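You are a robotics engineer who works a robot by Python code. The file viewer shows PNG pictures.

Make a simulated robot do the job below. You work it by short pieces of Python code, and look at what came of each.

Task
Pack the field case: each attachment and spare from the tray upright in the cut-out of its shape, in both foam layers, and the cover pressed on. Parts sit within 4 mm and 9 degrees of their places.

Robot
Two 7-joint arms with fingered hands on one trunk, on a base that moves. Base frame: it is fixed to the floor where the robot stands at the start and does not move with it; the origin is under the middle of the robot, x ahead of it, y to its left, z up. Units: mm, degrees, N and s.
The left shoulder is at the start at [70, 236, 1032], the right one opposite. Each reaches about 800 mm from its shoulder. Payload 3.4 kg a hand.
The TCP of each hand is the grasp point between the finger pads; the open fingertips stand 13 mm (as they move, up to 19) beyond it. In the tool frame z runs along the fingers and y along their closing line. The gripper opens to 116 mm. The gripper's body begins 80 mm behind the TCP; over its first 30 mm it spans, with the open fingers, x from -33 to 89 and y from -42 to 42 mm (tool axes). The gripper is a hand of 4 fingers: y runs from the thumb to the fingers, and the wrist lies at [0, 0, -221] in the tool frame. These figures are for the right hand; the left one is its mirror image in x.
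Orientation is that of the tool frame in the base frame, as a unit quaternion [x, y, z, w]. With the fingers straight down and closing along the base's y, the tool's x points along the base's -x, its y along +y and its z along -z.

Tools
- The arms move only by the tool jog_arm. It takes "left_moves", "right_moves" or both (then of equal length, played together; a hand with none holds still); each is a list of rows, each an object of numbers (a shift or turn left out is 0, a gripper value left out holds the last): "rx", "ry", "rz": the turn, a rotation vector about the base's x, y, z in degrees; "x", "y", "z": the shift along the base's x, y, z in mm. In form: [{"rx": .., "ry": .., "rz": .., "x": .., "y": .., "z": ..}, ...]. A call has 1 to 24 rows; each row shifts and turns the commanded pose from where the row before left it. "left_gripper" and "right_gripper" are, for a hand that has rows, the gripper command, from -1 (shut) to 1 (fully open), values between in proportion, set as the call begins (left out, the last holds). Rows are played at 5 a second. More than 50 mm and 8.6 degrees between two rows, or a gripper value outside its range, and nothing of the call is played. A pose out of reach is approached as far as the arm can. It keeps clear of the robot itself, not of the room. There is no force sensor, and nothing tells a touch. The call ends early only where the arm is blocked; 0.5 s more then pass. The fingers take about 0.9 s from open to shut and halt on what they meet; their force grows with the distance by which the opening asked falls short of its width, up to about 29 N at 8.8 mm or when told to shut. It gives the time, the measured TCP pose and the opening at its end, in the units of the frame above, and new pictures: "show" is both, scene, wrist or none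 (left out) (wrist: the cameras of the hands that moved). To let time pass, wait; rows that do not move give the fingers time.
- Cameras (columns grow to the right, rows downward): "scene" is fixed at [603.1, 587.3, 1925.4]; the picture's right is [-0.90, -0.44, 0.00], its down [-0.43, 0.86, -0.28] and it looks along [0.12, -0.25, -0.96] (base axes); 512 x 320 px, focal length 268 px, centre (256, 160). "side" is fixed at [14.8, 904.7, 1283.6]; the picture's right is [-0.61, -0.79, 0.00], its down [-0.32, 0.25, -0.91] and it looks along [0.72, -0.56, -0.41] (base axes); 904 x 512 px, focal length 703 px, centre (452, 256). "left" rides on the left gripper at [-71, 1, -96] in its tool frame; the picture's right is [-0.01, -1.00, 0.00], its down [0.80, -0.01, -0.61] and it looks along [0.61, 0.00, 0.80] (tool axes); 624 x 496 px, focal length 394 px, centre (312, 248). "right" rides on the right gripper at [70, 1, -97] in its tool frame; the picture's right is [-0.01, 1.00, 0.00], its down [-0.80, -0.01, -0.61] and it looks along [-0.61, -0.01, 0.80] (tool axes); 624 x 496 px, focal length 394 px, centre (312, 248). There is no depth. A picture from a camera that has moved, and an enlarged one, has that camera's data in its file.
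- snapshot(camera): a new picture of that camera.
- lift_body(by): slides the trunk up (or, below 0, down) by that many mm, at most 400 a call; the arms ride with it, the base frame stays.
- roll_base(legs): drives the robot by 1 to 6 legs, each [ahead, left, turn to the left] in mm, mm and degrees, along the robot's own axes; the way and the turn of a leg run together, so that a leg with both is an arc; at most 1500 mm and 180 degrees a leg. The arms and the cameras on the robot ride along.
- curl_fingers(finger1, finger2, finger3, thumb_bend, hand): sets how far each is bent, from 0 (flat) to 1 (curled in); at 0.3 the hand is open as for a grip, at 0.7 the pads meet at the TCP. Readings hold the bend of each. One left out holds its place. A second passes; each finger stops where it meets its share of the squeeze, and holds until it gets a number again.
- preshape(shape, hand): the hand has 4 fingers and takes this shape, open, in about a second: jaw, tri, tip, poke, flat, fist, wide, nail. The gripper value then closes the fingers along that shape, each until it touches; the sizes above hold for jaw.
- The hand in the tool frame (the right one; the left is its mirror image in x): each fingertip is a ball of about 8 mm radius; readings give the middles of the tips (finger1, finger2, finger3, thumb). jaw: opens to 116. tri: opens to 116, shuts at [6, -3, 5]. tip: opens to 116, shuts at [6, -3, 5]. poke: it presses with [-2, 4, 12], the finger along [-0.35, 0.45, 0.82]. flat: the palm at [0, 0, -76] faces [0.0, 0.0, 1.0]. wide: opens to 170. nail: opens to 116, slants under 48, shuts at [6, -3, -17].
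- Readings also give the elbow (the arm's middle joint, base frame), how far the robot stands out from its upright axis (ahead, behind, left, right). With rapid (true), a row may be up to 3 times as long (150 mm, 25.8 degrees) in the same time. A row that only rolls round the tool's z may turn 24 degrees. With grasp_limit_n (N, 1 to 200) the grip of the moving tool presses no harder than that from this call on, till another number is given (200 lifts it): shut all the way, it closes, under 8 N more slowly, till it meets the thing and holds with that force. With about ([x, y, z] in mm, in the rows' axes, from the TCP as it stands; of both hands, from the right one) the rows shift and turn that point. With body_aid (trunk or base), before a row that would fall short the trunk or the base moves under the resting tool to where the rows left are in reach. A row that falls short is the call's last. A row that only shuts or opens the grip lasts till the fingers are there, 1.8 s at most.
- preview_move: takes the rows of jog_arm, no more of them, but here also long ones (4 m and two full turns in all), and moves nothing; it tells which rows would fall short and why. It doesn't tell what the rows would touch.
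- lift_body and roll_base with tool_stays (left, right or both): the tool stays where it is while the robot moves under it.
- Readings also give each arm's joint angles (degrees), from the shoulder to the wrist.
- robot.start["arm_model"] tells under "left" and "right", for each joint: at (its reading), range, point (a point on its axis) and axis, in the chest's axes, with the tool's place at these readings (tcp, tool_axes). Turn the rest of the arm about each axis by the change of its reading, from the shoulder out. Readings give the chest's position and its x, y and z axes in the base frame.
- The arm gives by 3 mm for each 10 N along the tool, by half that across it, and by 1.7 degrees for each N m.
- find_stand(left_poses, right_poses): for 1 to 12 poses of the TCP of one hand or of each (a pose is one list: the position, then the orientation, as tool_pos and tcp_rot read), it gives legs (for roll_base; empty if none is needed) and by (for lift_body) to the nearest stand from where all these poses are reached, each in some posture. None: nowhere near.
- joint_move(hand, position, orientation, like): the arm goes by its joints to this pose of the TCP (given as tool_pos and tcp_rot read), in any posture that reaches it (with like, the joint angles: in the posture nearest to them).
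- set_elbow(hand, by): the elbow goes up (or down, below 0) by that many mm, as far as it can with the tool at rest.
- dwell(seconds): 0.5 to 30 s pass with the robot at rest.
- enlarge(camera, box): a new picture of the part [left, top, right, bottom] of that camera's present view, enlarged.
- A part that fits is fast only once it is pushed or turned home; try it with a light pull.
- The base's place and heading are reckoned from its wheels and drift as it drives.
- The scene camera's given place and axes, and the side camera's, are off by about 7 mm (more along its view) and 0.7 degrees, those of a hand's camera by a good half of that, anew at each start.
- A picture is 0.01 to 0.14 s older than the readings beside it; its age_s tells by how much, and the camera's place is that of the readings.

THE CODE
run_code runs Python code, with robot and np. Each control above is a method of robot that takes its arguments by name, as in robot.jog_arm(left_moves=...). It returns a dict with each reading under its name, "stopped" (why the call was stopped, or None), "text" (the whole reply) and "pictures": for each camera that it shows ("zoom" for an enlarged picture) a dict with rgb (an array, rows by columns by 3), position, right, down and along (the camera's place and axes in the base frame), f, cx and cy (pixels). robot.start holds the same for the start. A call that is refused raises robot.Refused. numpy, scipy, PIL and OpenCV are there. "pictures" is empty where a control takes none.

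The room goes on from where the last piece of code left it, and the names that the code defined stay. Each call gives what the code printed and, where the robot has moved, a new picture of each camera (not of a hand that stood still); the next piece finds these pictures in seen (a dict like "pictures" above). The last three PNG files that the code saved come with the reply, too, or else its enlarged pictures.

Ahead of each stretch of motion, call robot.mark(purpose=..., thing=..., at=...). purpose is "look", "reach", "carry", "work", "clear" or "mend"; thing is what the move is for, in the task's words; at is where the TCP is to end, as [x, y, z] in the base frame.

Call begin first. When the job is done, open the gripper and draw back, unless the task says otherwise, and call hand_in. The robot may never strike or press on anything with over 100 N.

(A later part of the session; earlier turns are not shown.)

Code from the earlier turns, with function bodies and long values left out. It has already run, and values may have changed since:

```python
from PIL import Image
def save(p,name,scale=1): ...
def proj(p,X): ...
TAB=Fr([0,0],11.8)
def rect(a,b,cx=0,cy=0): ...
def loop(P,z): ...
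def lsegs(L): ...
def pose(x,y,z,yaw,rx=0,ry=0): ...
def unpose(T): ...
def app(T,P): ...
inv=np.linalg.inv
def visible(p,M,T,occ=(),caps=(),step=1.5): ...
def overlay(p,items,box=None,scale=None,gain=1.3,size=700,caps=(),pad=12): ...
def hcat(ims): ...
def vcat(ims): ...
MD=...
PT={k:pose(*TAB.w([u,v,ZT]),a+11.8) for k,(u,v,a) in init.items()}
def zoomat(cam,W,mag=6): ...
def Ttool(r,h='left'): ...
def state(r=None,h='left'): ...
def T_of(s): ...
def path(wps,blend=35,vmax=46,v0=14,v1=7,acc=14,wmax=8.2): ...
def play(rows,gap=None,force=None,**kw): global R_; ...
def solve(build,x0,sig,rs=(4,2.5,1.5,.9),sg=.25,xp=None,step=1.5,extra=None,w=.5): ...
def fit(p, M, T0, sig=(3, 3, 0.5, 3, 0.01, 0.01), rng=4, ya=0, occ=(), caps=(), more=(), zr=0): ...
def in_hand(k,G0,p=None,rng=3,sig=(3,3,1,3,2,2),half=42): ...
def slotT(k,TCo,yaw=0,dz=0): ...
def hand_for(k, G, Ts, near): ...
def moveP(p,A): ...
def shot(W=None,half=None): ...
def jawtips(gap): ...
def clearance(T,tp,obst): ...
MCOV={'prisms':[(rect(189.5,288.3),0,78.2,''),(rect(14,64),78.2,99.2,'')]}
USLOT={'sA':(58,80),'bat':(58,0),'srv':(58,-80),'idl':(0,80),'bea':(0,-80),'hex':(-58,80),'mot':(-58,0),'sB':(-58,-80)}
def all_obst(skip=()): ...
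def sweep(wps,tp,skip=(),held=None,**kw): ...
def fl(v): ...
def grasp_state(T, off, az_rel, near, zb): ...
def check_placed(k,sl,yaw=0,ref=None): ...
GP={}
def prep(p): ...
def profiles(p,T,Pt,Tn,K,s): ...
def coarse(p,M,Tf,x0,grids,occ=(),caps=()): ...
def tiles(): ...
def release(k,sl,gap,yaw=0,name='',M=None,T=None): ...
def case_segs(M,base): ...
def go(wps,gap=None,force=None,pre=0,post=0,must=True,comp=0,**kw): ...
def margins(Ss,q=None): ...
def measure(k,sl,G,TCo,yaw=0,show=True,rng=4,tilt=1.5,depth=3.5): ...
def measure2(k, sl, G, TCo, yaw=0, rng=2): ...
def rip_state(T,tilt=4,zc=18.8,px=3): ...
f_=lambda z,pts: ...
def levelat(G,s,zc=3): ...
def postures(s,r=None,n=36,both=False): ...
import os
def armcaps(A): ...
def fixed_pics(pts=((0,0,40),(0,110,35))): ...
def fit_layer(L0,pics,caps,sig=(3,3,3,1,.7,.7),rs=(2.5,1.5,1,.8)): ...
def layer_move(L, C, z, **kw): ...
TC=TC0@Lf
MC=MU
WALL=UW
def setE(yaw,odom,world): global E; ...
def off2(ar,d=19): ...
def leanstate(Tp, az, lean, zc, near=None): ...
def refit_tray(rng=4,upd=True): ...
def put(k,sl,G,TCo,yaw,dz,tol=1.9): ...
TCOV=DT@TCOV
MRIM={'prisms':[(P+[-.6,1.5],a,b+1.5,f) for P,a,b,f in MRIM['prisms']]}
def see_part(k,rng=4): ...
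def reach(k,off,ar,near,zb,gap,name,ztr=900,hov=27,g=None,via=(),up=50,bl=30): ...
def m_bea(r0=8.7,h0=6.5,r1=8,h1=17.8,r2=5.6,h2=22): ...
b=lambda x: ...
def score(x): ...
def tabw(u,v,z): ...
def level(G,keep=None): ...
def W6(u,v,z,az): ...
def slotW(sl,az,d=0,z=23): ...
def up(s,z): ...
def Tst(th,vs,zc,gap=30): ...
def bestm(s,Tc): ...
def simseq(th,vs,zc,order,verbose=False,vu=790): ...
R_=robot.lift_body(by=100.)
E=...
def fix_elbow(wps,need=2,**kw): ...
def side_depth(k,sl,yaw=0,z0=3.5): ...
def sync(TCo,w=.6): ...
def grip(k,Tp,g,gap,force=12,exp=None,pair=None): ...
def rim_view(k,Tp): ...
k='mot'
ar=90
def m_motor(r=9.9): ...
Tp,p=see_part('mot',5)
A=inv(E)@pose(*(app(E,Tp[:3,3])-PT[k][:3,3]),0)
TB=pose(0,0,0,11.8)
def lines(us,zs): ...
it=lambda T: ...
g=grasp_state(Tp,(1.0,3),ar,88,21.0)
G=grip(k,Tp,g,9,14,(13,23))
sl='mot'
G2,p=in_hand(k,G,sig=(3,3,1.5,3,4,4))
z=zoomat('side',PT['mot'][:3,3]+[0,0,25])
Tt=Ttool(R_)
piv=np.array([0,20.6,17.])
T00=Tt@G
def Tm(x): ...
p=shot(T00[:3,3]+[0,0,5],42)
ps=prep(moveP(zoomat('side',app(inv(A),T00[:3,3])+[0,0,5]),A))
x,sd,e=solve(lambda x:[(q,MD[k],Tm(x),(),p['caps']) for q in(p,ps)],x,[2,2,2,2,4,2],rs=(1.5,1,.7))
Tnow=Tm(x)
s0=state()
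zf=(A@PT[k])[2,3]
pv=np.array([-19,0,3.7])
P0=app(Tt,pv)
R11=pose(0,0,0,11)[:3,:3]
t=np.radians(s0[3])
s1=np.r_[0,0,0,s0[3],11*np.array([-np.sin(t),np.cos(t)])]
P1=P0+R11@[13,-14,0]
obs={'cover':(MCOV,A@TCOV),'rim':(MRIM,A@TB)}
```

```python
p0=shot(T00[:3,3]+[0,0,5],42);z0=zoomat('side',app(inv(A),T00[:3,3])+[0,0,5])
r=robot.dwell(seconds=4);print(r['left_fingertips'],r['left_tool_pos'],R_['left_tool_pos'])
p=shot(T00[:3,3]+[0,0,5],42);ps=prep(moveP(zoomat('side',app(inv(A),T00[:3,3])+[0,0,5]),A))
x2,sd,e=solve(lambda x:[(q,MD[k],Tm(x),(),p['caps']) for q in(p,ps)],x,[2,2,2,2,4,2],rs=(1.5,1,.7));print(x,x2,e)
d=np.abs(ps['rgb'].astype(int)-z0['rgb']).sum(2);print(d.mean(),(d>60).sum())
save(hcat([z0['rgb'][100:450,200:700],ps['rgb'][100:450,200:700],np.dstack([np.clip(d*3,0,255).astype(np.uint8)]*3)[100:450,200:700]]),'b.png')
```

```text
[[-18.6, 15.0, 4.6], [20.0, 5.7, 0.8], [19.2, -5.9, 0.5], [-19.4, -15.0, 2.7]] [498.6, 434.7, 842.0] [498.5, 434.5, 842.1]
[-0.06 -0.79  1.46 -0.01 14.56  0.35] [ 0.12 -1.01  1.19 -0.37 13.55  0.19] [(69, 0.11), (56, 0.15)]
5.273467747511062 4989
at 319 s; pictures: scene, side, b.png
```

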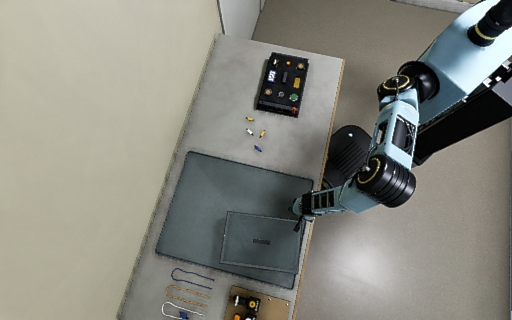

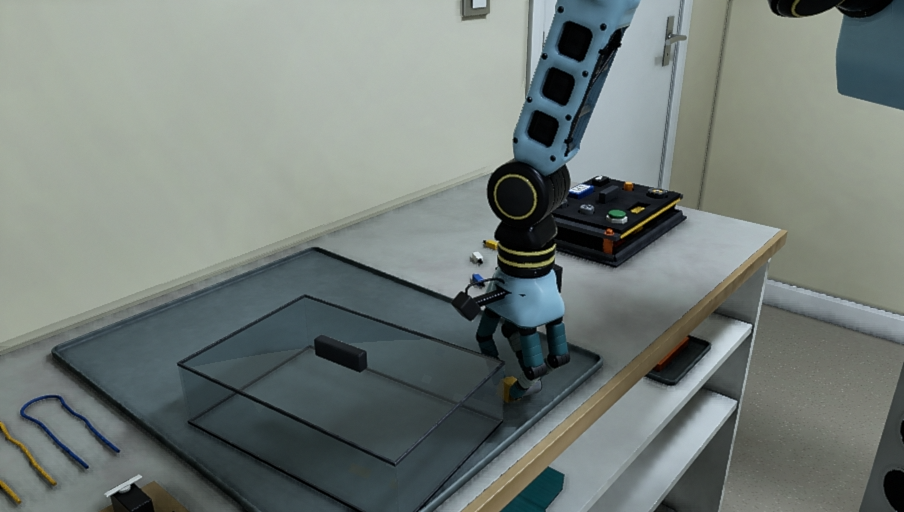

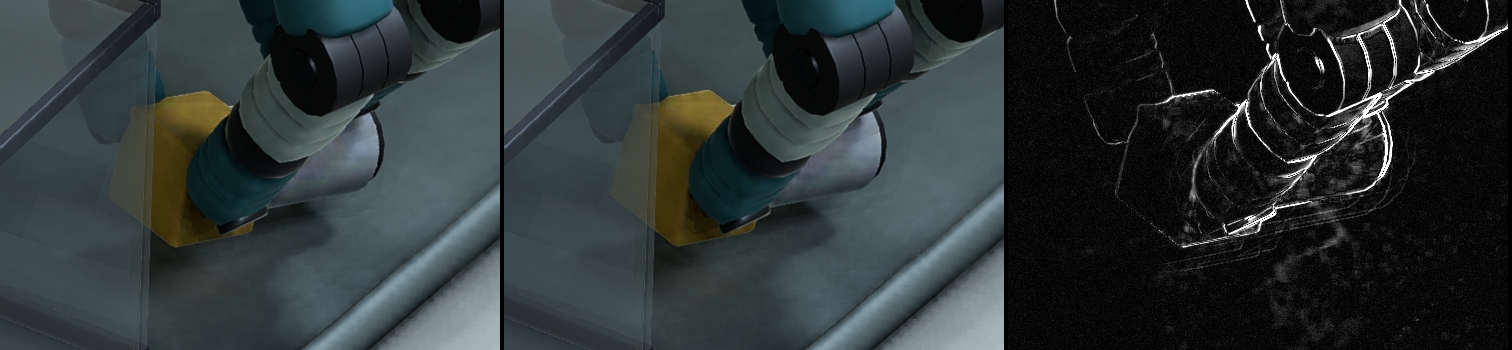

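```python
G=inv(Tt)@Tm(x2);R_=r;TCo=inv(E)@TC;hs=hand_for(k,G,slotT(sl,TCo,0,4),103);print(hs,clearance(E@T_of(hs),R_['left_fingertips'],all_obst(('mot',))),clearance(E@T_of(hs),jawtips(27),all_obst(('mot',))))
hs=hand_for(k,G,slotT(sl,TCo,0,23),103);s0=state();PT.pop('mot')
wps=[[*(s0[:2]+[2,-6]),915,*s0[3:]],[*tabw(760,120,925),95,*hs[4:]*.5],[*hs[:2],925,*hs[3:]],hs];kw=dict(blend=[30,200,28],vmax=42,v0=8,acc=10,v1=6)
o=sweep(wps,R_['left_fingertips'],held=(MD[k],G),**kw);fix_elbow(wps,**kw);assert min(o.values())>3
robot.mark(purpose='carry',thing='gear motor',at=fl(hs-[0,0,19,0,0,0]));go(wps,**kw);G,TCo=measure(k,sl,G,TCo,0,rng=4,tilt=3);print(R_['left_fingertips'])
```

```text
[736.48 -74.34 877.1  101.96 -13.23  -2.96] {'layer': 1.0, 'case': 8.0, 'in_hex': 35.7} {'layer': 0.5, 'case': 7.5, 'in_hex': 38.9}
  sweep {'layer': 13.2, 'cover': 14.2, 'rim': 16.0, 'case': 20.2}
  margins [89.  9. 20. 20. 44. 38. 87.] end [  33.   56.  -54.  114. -120.   75.   84.] rows 21
  rows 21 err [ 0.1  0.5 -1.2 -0.2 -0.2 -0.1] gap 16.0 q [  34   58  -56  114 -120   74   85] elbz 1142 chest 1268
in hand mot shift [ 0.19 -0.03 -1.11 -0.26 -0.67  0.67] sd [0.14 0.32 0.41 0.18 0.4  0.6 ] [(109, 0.04)] origin in tool [-2.11 -0.27 25.31]
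case shift [ 1.54 -0.51 -1.39  0.48 -0.57  0.09] [(210, 0.09), (57, 0.04), (65, 0.12), (95, 0.03)]
part in slot: hand cam [-1.08  0.97 22.07 -0.9  -0.17  0.53] with side [-1.39 -0.05 19.87 -0.78  1.63  1.88] [(124, 0.18), (108, 0.21)]
[[-18.7, 14.2, 4.1], [20.0, 5.7, 0.8], [19.2, -5.9, 0.5], [-19.1, -16.3, 4.0]]
at 324 s; pictures: scene, left, side, a.png
```

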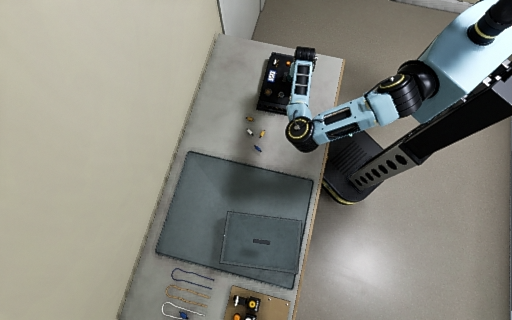

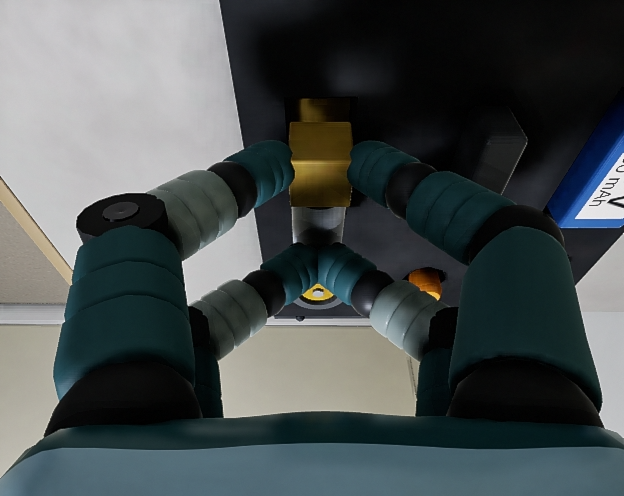

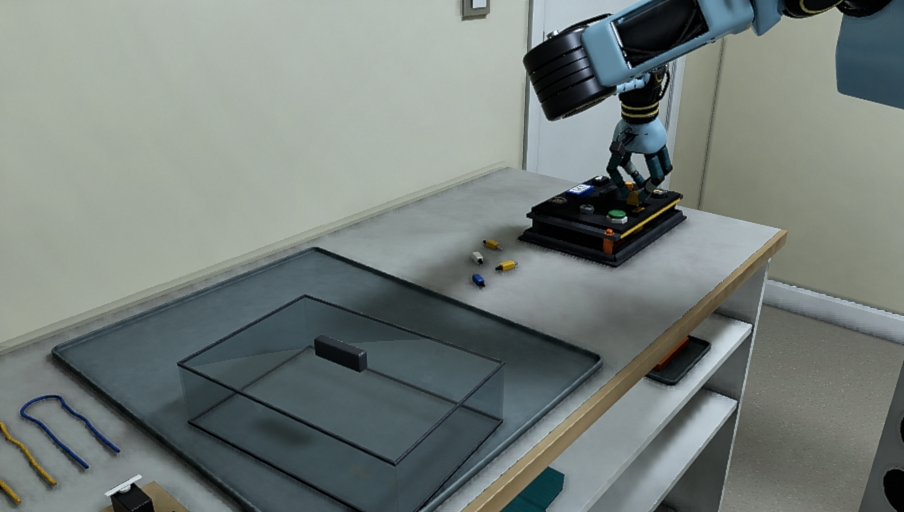

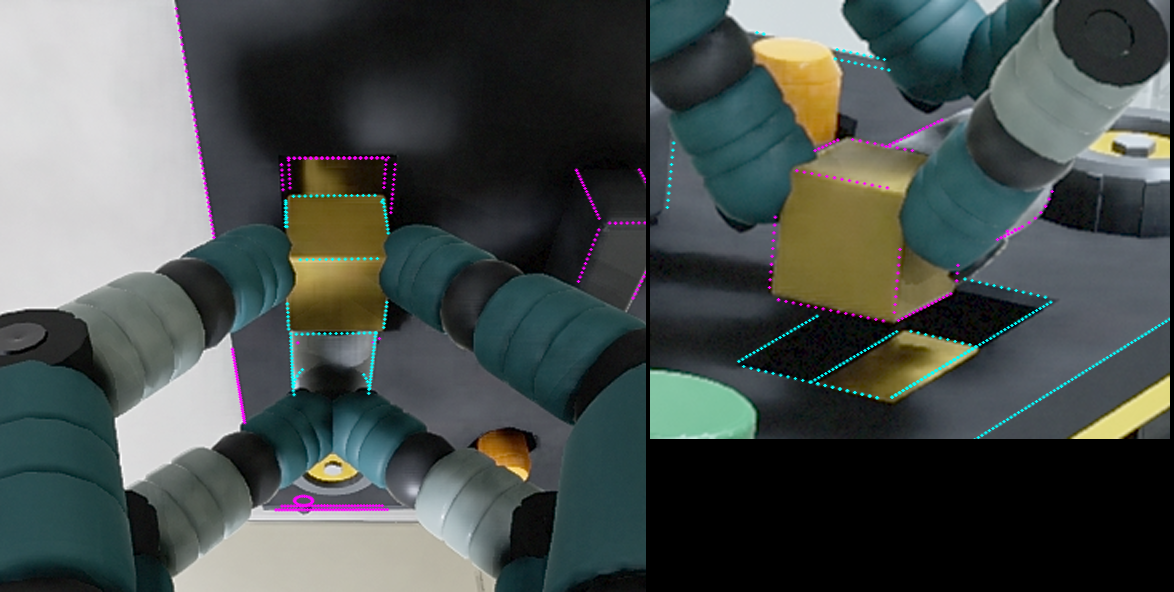

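```python
TCo=TCo@pose(0,-.3,0,0)
try: G,TCo=put(k,sl,G,TCo,0,3.6)
except RuntimeError as ex: print(ex);G,TCo=GP['G'],GP['TCo']
zz=side_depth(k,sl,0,3.6)
```

```text
rows 4 err [-1.2 -1.1  0.   0.3  0.1 -0.1] gap 16.0 q [  33   57  -56  113 -121   71   85] elbz 1135 chest 1268
in hand mot shift [-0.21  1.86  1.02  0.    0.65 -0.67] sd [0.21 0.7  0.52 0.25 0.67 0.63] [(91, 0.1)] origin in tool [-3.16 -0.17 26.25]
case shift [ 0.26 -1.33  0.66  0.18  0.23 -0.07] [(246, 0.13), (42, 0.01), (21, 0.02), (150, 0.1)]
part in slot: hand cam [-1.43  2.85  4.    0.16  1.42  1.38] with side [-1.49  2.6   3.84  0.24  1.37  1.57] [(97, 0.1), (54, 0.14)]
  TCP over the slot floor 30.2
not seated
side only [-1.29 -0.28  3.63  0.09  0.26  0.04] [(47, 0.11)]
at 326 s; pictures: scene, left, side, a.png, b.png
```

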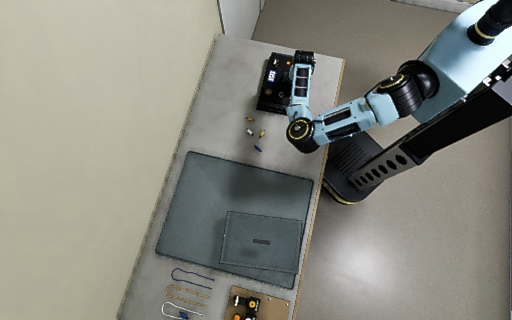

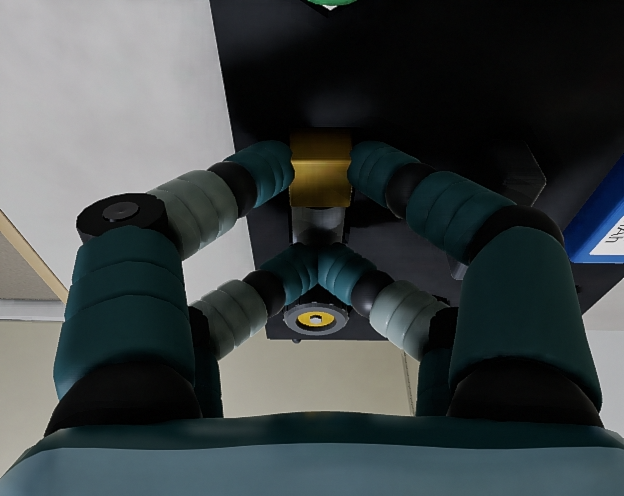

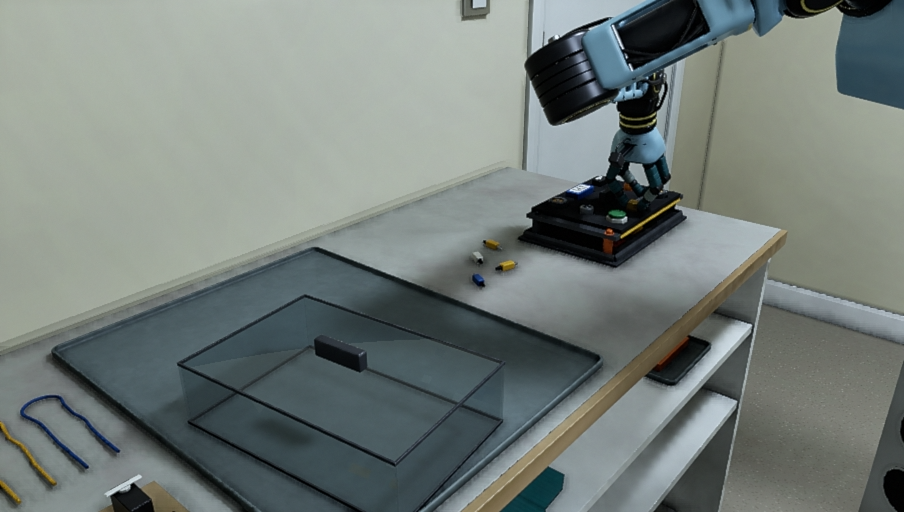

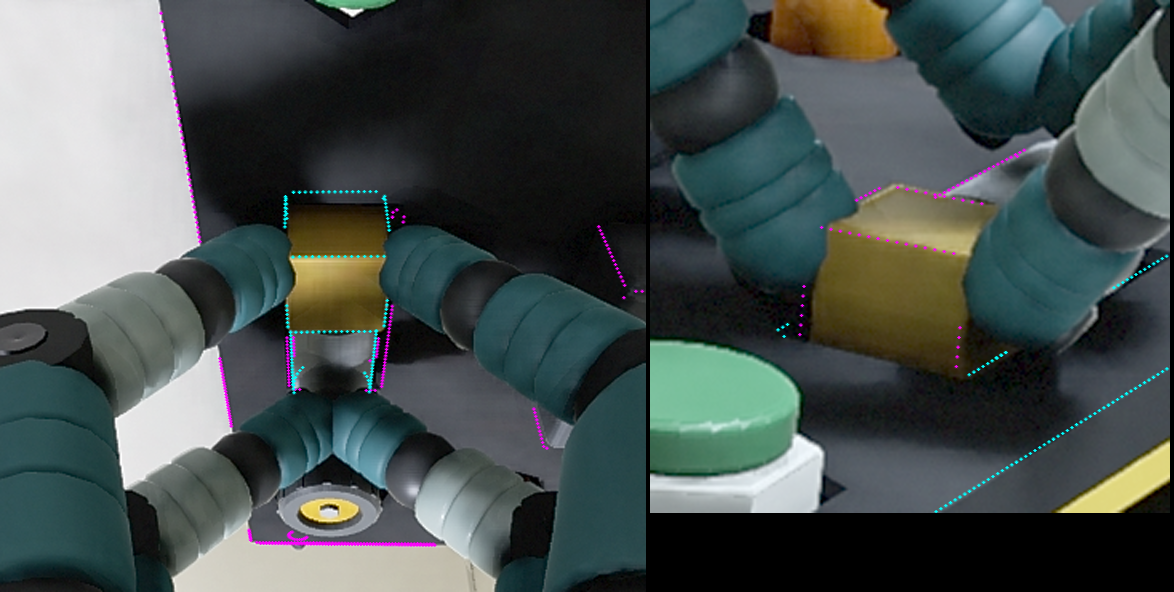

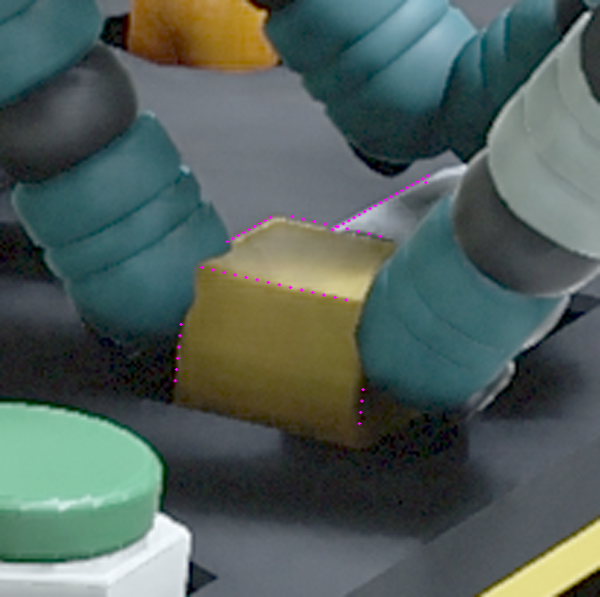

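```python
release(k,sl,27,0,name='gear motor');case_segs(MC,WALL);zz=side_depth(k,sl,0,0.5);b=np.array(Image.open('b.png'));os.remove('b.png')
cs=[(sx*94.75,sy*144.15,z) for z in(78.2,0) for sx,sy in((1,1),(-1,1),(-1,-1),(1,-1))]
ims=[]
for c in cs:
    W=app(TCOV,c);q=zoomat('side',W);u,v=proj(q,W);u=int(np.clip(u,90,814));v=int(np.clip(v,80,432))
    ims.append(overlay(q,[(dict(MCOV,prisms=[(P,a,b_,'o') for P,a,b_,f in MCOV['prisms']],segs=lsegs(loop(rect(189.5,288.3),0))),TCOV,())],box=[u-90,v-80,u+90,v+80],scale=2,gain=1.7))
save(vcat([hcat(ims[:4]),hcat(ims[4:])]),'a.png');save(b,'b.png')
```

```text
side only [-1.08 -0.2  -0.7   0.77 -0.33 -0.19] [(70, 0.1)]
at 327 s; pictures: scene, left, side, a.png, b.png
```

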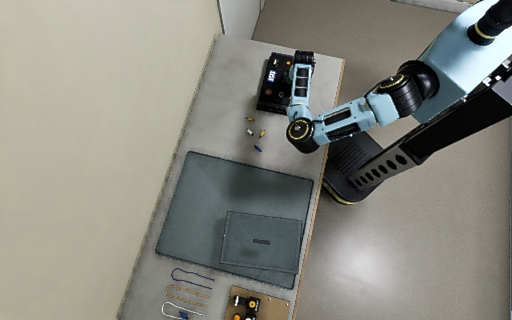

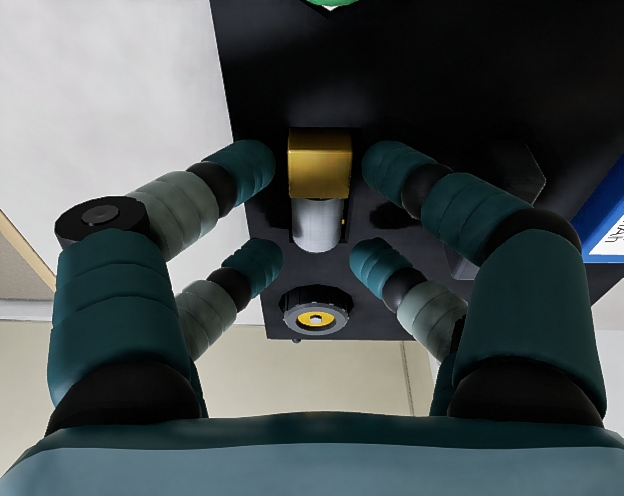

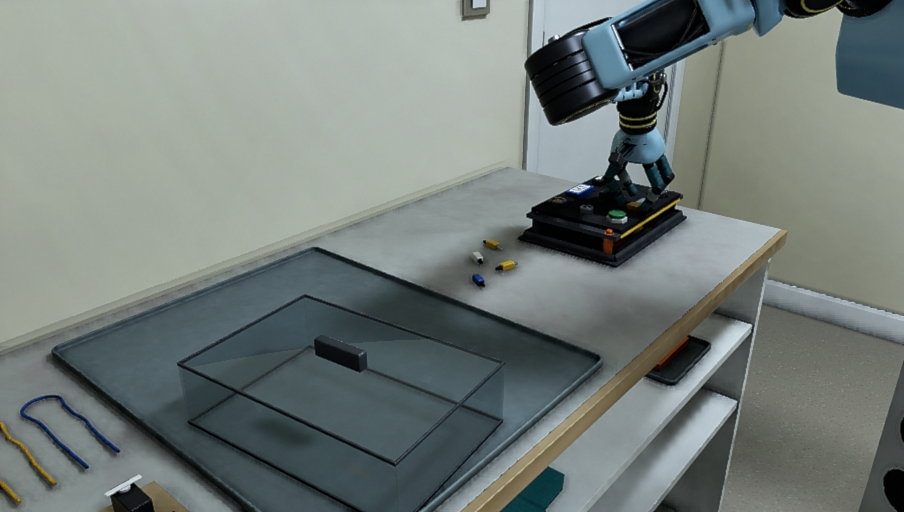

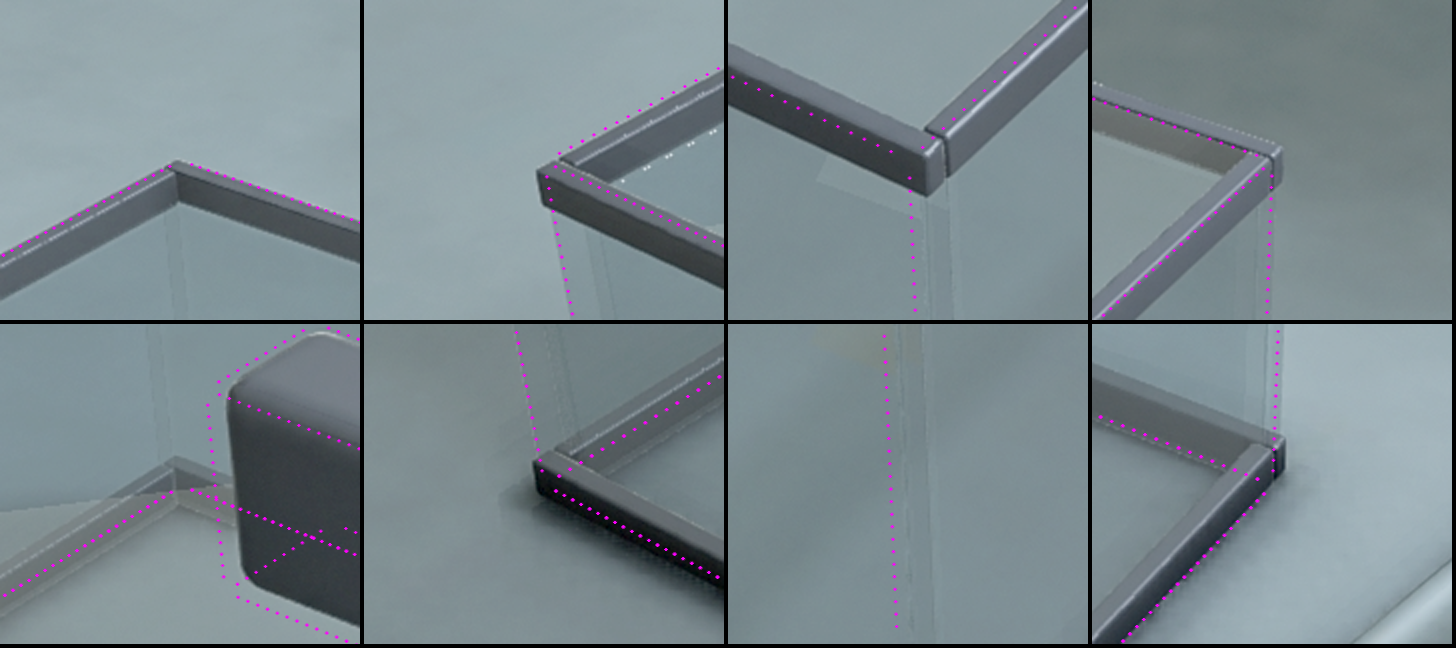

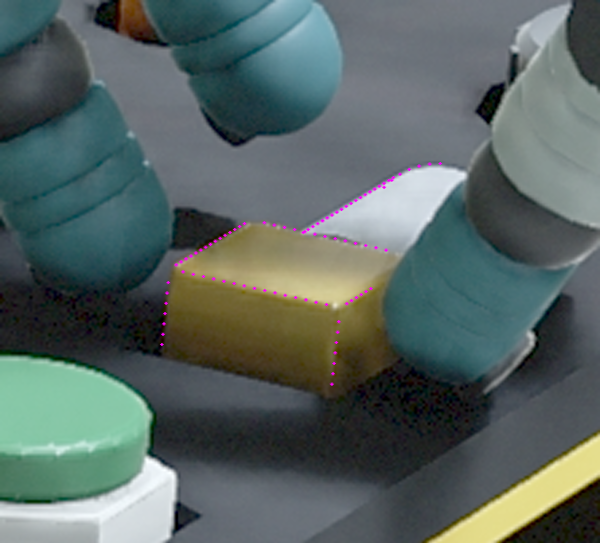

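```python
cpics=[prep(zoomat('side',app(TCOV,c))) for c in cs if not(c[2]==0 and c[0]<0 and c[1]<0)]+[prep(zoomat('scene',app(TCOV,c))) for c in[(60,85,50),(-60,85,50),(60,-85,50),(-60,-85,50)]]
def bars(T,W,L,H,bw,bh):
    o=[]
    for z in(0,H-bh):
        for s in(1,-1):
            o+=[({'prisms':[(rect(bw,284),0,bh,'')]},T@pose(s*(W-bw)/2,0,z,0)),({'prisms':[(rect(182,bw),0,bh,'')]},T@pose(0,s*(L-bw)/2,z,0))]
    return o
x=np.array([0,0,0,0,191.5,288.5,78.5]);out=[]
for bw,bh in((2.6,3.2),(3,4)):
    b=lambda x:[(q,M,T,(),()) for q in cpics for M,T in bars(TCOV@pose(*x[:4]),*x[4:],bw,bh) if (q is not None)]
    keep=[i for i,(q,M,T,_,_) in enumerate(b(x)) if len(visible(q,M,T,(),(),3)[0])>8]
    xx,sd,e=solve(lambda x:[b_ for i,b_ in enumerate(b(x)) if i in keep],x,[3,3,.7,1,3,3,2],rs=(1.8,1.2,.8),step=3);print(bw,bh,xx,np.median([a[1] for a in e if a[1] is not None]),sum(a[0] for a in e));out.append(xx)
```

```text
2.6 3.2 [  0.01  -0.47   0.46   0.31 190.55 288.7   77.93] 0.29500000000000004 4406
3 4 [  0.3   -0.72   0.03   0.38 190.7  288.68  78.95] 0.32 4178
at 327 s; pictures: 1217_zoom.png, 1219_zoom.png, 1221_zoom.png
```

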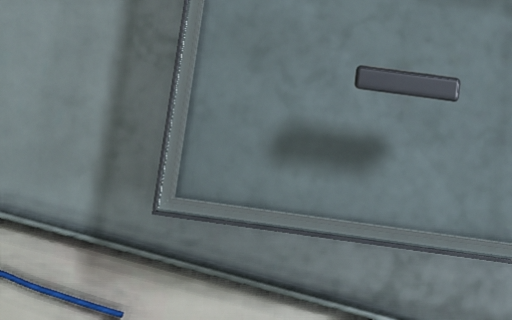

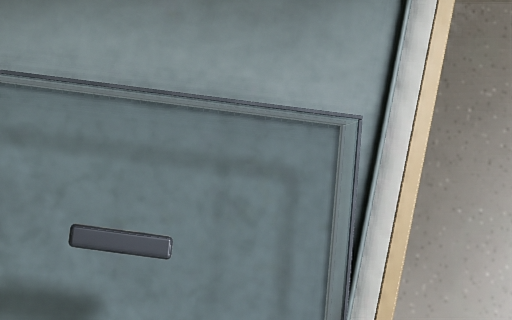

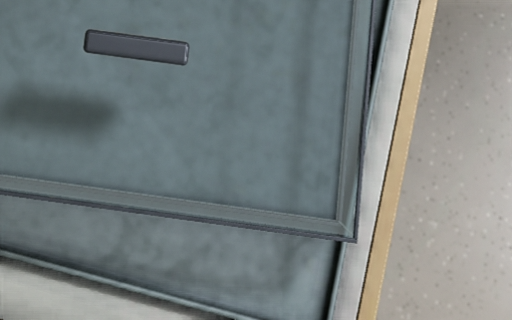

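```python
xx=(out[0]+out[1])/2;TCOV=TCOV@pose(xx[0],xx[1],.2,xx[3]);CW,CL,CH,bw,bh=190.6,288.7,78.5,2.8,3.6
def m_cover(hw=13.5,hl=60,ht=98.5):
    P=[]
    for z in(0,CH-bh):
        for s in(1,-1): P+=[(rect(bw,CL-2*bw,s*(CW-bw)/2,0),z,z+bh,''),(rect(CW,bw,0,s*(CL-bw)/2),z,z+bh,'')]
    return {'prisms':P+[(rect(hw,hl),CH,ht,'')]}
hp=[prep(zoomat('side',app(TCOV,[0,0,90]))),prep(zoomat('scene',app(TCOV,[0,0,90])))]
def sc_(x):
    M={'prisms':[(rect(x[0],x[1],x[3],x[4]),CH,x[2],'')]};s=0
    for q in hp:
        Pt,Tn,K=visible(q,M,TCOV,(),(),1);s+=np.sqrt(np.minimum(profiles(q,TCOV,Pt,Tn,K,np.arange(-4,4.01,.5))[:,8],30)).mean()
    return s
x=np.array([13.5,61,98.5,0,0])
for it in range(4):
    for i in range(5): x=max([x+np.eye(5)[i]*d for d in np.arange(-2,2.01,.2)/(1+it*.5)],key=sc_)
print(x);MCV=m_cover(*x[:3]);HT=x[2]
ims=[overlay(q,[(MCV,TCOV,())],box=[0,0,904,512],scale=.8,gain=1.6) for q in(hp[0],cpics[1],cpics[2],cpics[3])]
save(vcat([hcat(ims[:2]),hcat(ims[2:])]),'a.png');print(TAB.l(TCOV[:3,3]),unpose(TCOV))
```

```text
[13.61 60.3  98.4  -0.    0.12]
[699.03 475.18 802.5 ] [587.08 608.08 802.5  -71.03   0.     0.  ]
at 327 s; pictures: a.png
```

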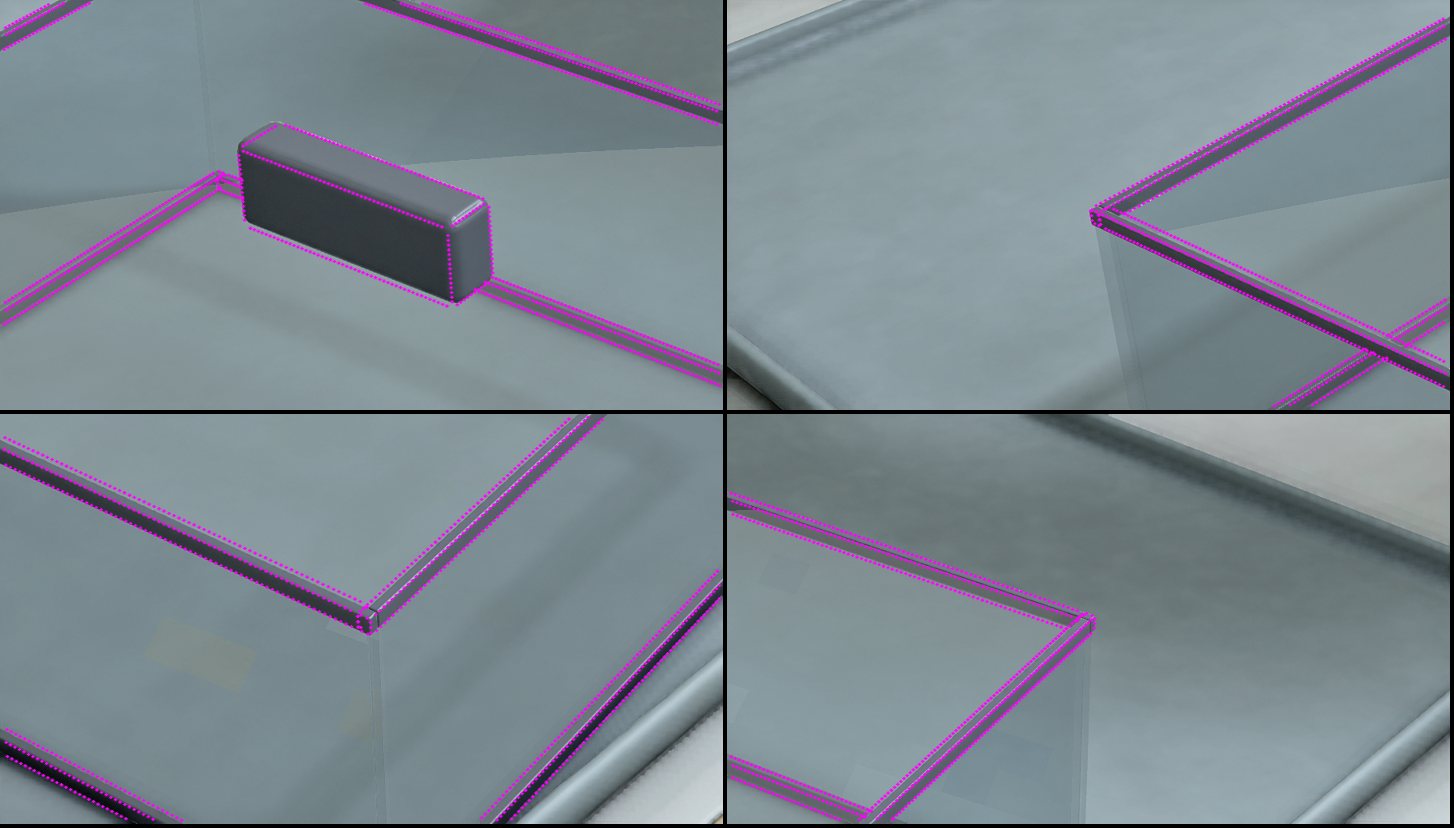

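```python
MCOV={'prisms':[(rect(CW,CL),0,CH,''),(rect(14,60.5),CH,HT,'')]}
Tcv=inv(E)@TCOV;g=grasp_state(Tcv,(0,0),-90,199,CH+14.3);h=g+[0,0,27,0,0,0];s0=state()
wps=[[*s0[:2],925,*s0[3:]],[*tabw(790,130,940),150,*s0[4:]*.4],[*h[:2],945,*h[3:]],h];kw=dict(blend=[35,200,25])
o=sweep(wps,jawtips(27),**kw);fix_elbow(wps,**kw);print(g)
robot.mark(purpose='reach',thing='cover',at=fl(g));go(wps,**kw)
ims=[check_placed(j,j) for j in USLOT];save(vcat([hcat(ims[i:i+2]) for i in(0,2,4,6)]),'b.png')
p=shot();Tc2,x,sd,e=fit(p,MCV,Tcv,(5,5,1.5,1.5,.25,.25),8,1.5,(),p['caps'],more=tiles(),zr=1.5);print(x,sd,e)
save(overlay(p,[(MCV,Tc2,())],caps=p['caps'],box=[0,0,624,496],scale=1.6,gain=1.4),'a.png')
```

```text
sweep {'layer': 2.1, 'in_mot': 2.6, 'case': 9.1, 'cover': 13.6}
  margins [90. 25. 24. 22. 43. 40. 82.] end [  53.  109. -123.   50.  -26.   55.   47.] rows 20
[593.07 610.09 896.9  198.02   0.     0.  ]
  rows 20 err [ 0.   0.2 -0.4 -0.1 -0.2  0.1] gap 28.1 q [  51  110 -121   52  -26   55   47] elbz 1299 chest 1266
placed sA [-1.41  0.92  0.13 -0.   -0.75 -0.37] [(145, 0.09), (150, 0.28)]
placed bat [0.25 1.43 0.08 0.58 0.39 0.18] [(203, 0.15), (182, 0.11)]
placed srv [ 0.11  1.13 -0.4  -0.53 -0.2  -0.06] [(72, 0.11), (76, 0.18)]
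placed idl [-1.76  0.26 -0.38 -0.   -0.55 -0.38] [(92, 0.04), (97, 0.15)]
placed bea [-0.21  0.96  0.63 -0.    0.08 -0.4 ] [(34, 0.1), (32, 0.19)]
placed hex [-0.45  0.35  0.73  0.26 -0.63 -1.11] [(149, 0.19), (159, 0.39)]
placed mot [-1.3   1.49 -0.37  1.03  0.2  -1.02] [(98, 0.1), (88, 0.22)]
placed sB [-0.53  0.55 -0.09 -0.   -0.67 -0.24] [(148, 0.11), (161, 0.29)]
[-1.77 -2.87  0.94  0.52 -0.02  0.01] [0.06 0.03 0.03 0.02 0.02 0.02] [(1339, 0.21), (280, 0.2), (334, 0.06), (593, 0.17)]
at 332 s; pictures: scene, left, side, b.png, a.png
```

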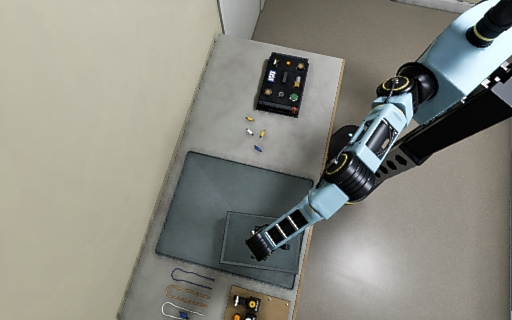

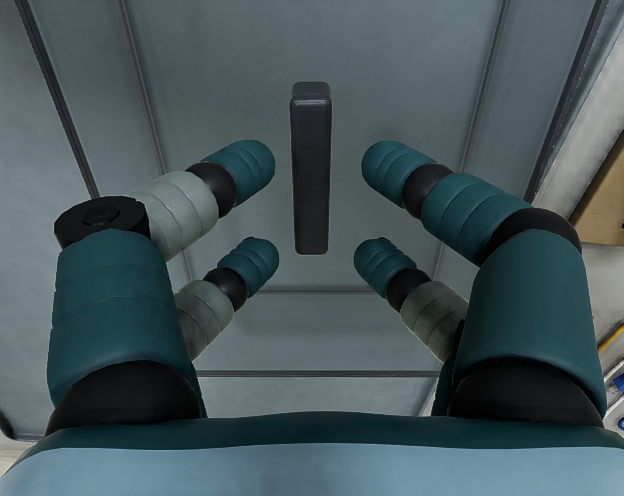

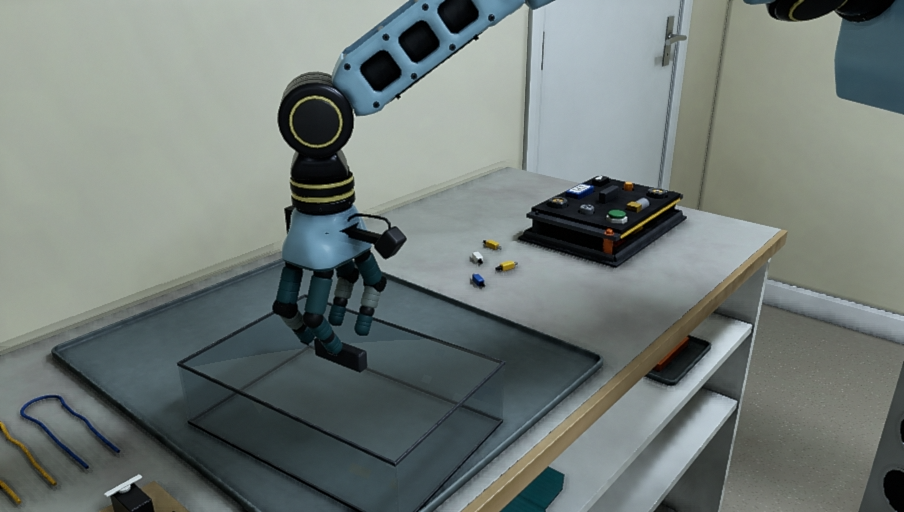

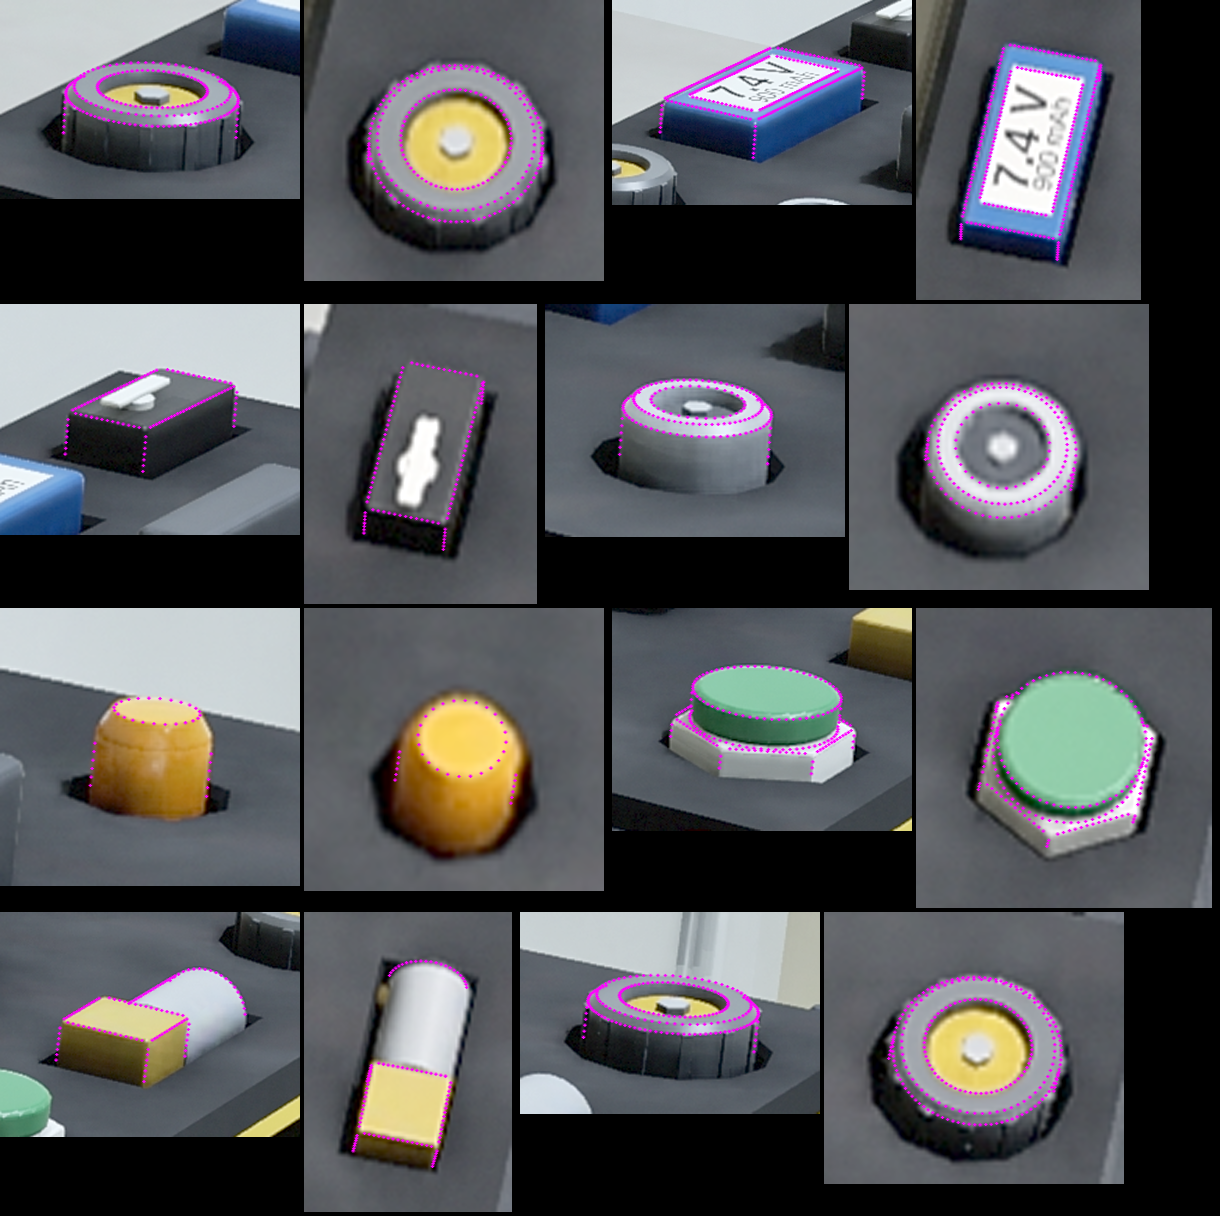

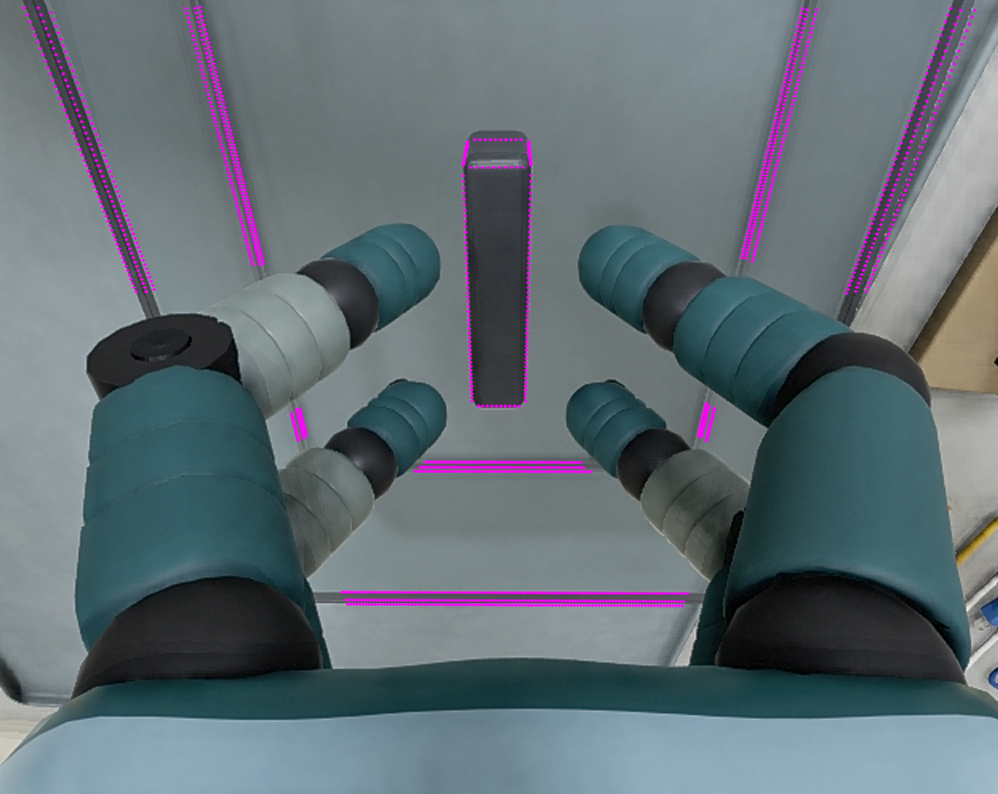

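```python
Tcv=pose(*unpose(Tc2)[:4]);g=grasp_state(Tcv,(0,-.5),-90,199,CH+14.6);m=g+[0,0,17,0,0,0]
go([m,g],blend=4,v0=7,acc=4,v1=4,vmax=10,wmax=5,comp=.3)
def cover_in_hand(G0,sig=(3,3,1.5,1.5,.6,.6)):
    p=shot();T,x,sd,e=fit(p,MCV,Ttool(R_)@G0,sig,3,.8,(),p['caps'],more=tiles(),zr=1.5);G=inv(Ttool(R_))@T;print('cover in tool',unpose(T_of(np.zeros(6))@G).round(2),e);GP['p']=p;return G
Gc=cover_in_hand(inv(T_of(g))@Tcv);assert abs(Gc[1,3])<3 and abs(Gc[0,3])<3
r=play([{'z':0}],gap=0,force=29);print(r['left_finger_gap'],r['left_fingertips'])
Gc=cover_in_hand(Gc);p=GP['p'];save(overlay(p,[(MCV,Ttool(R_)@Gc,())],caps=p['caps'],box=[0,0,624,496],scale=1.3,gain=1.4),'a.png')
save(zoomat('side',app(TCOV,[0,0,95]))['rgb'],'b.png')
```

```text
rows 4 err [ 0.7 -0.1 -1.1 -0.  -0.1 -0.2] gap 28.1 q [  55  108 -128   51  -22   52   46] elbz 1284 chest 1266
cover in tool [ -1.09   0.05 -92.72  90.08  -0.25   0.17] [(911, 0.15), (166, 0.12), (228, 0.07), (350, 0.11)]
12.6 [[-19.4, 11.2, 3.6], [18.8, 11.6, 4.7], [19.4, -10.5, 3.4], [-19.7, -11.3, 3.2]]
cover in tool [ -0.82   0.27 -91.46  89.89  -0.44   0.1 ] [(800, 0.15), (213, 0.08), (170, 0.11), (250, 0.13)]
at 336 s; pictures: scene, left, side, a.png, b.png
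```

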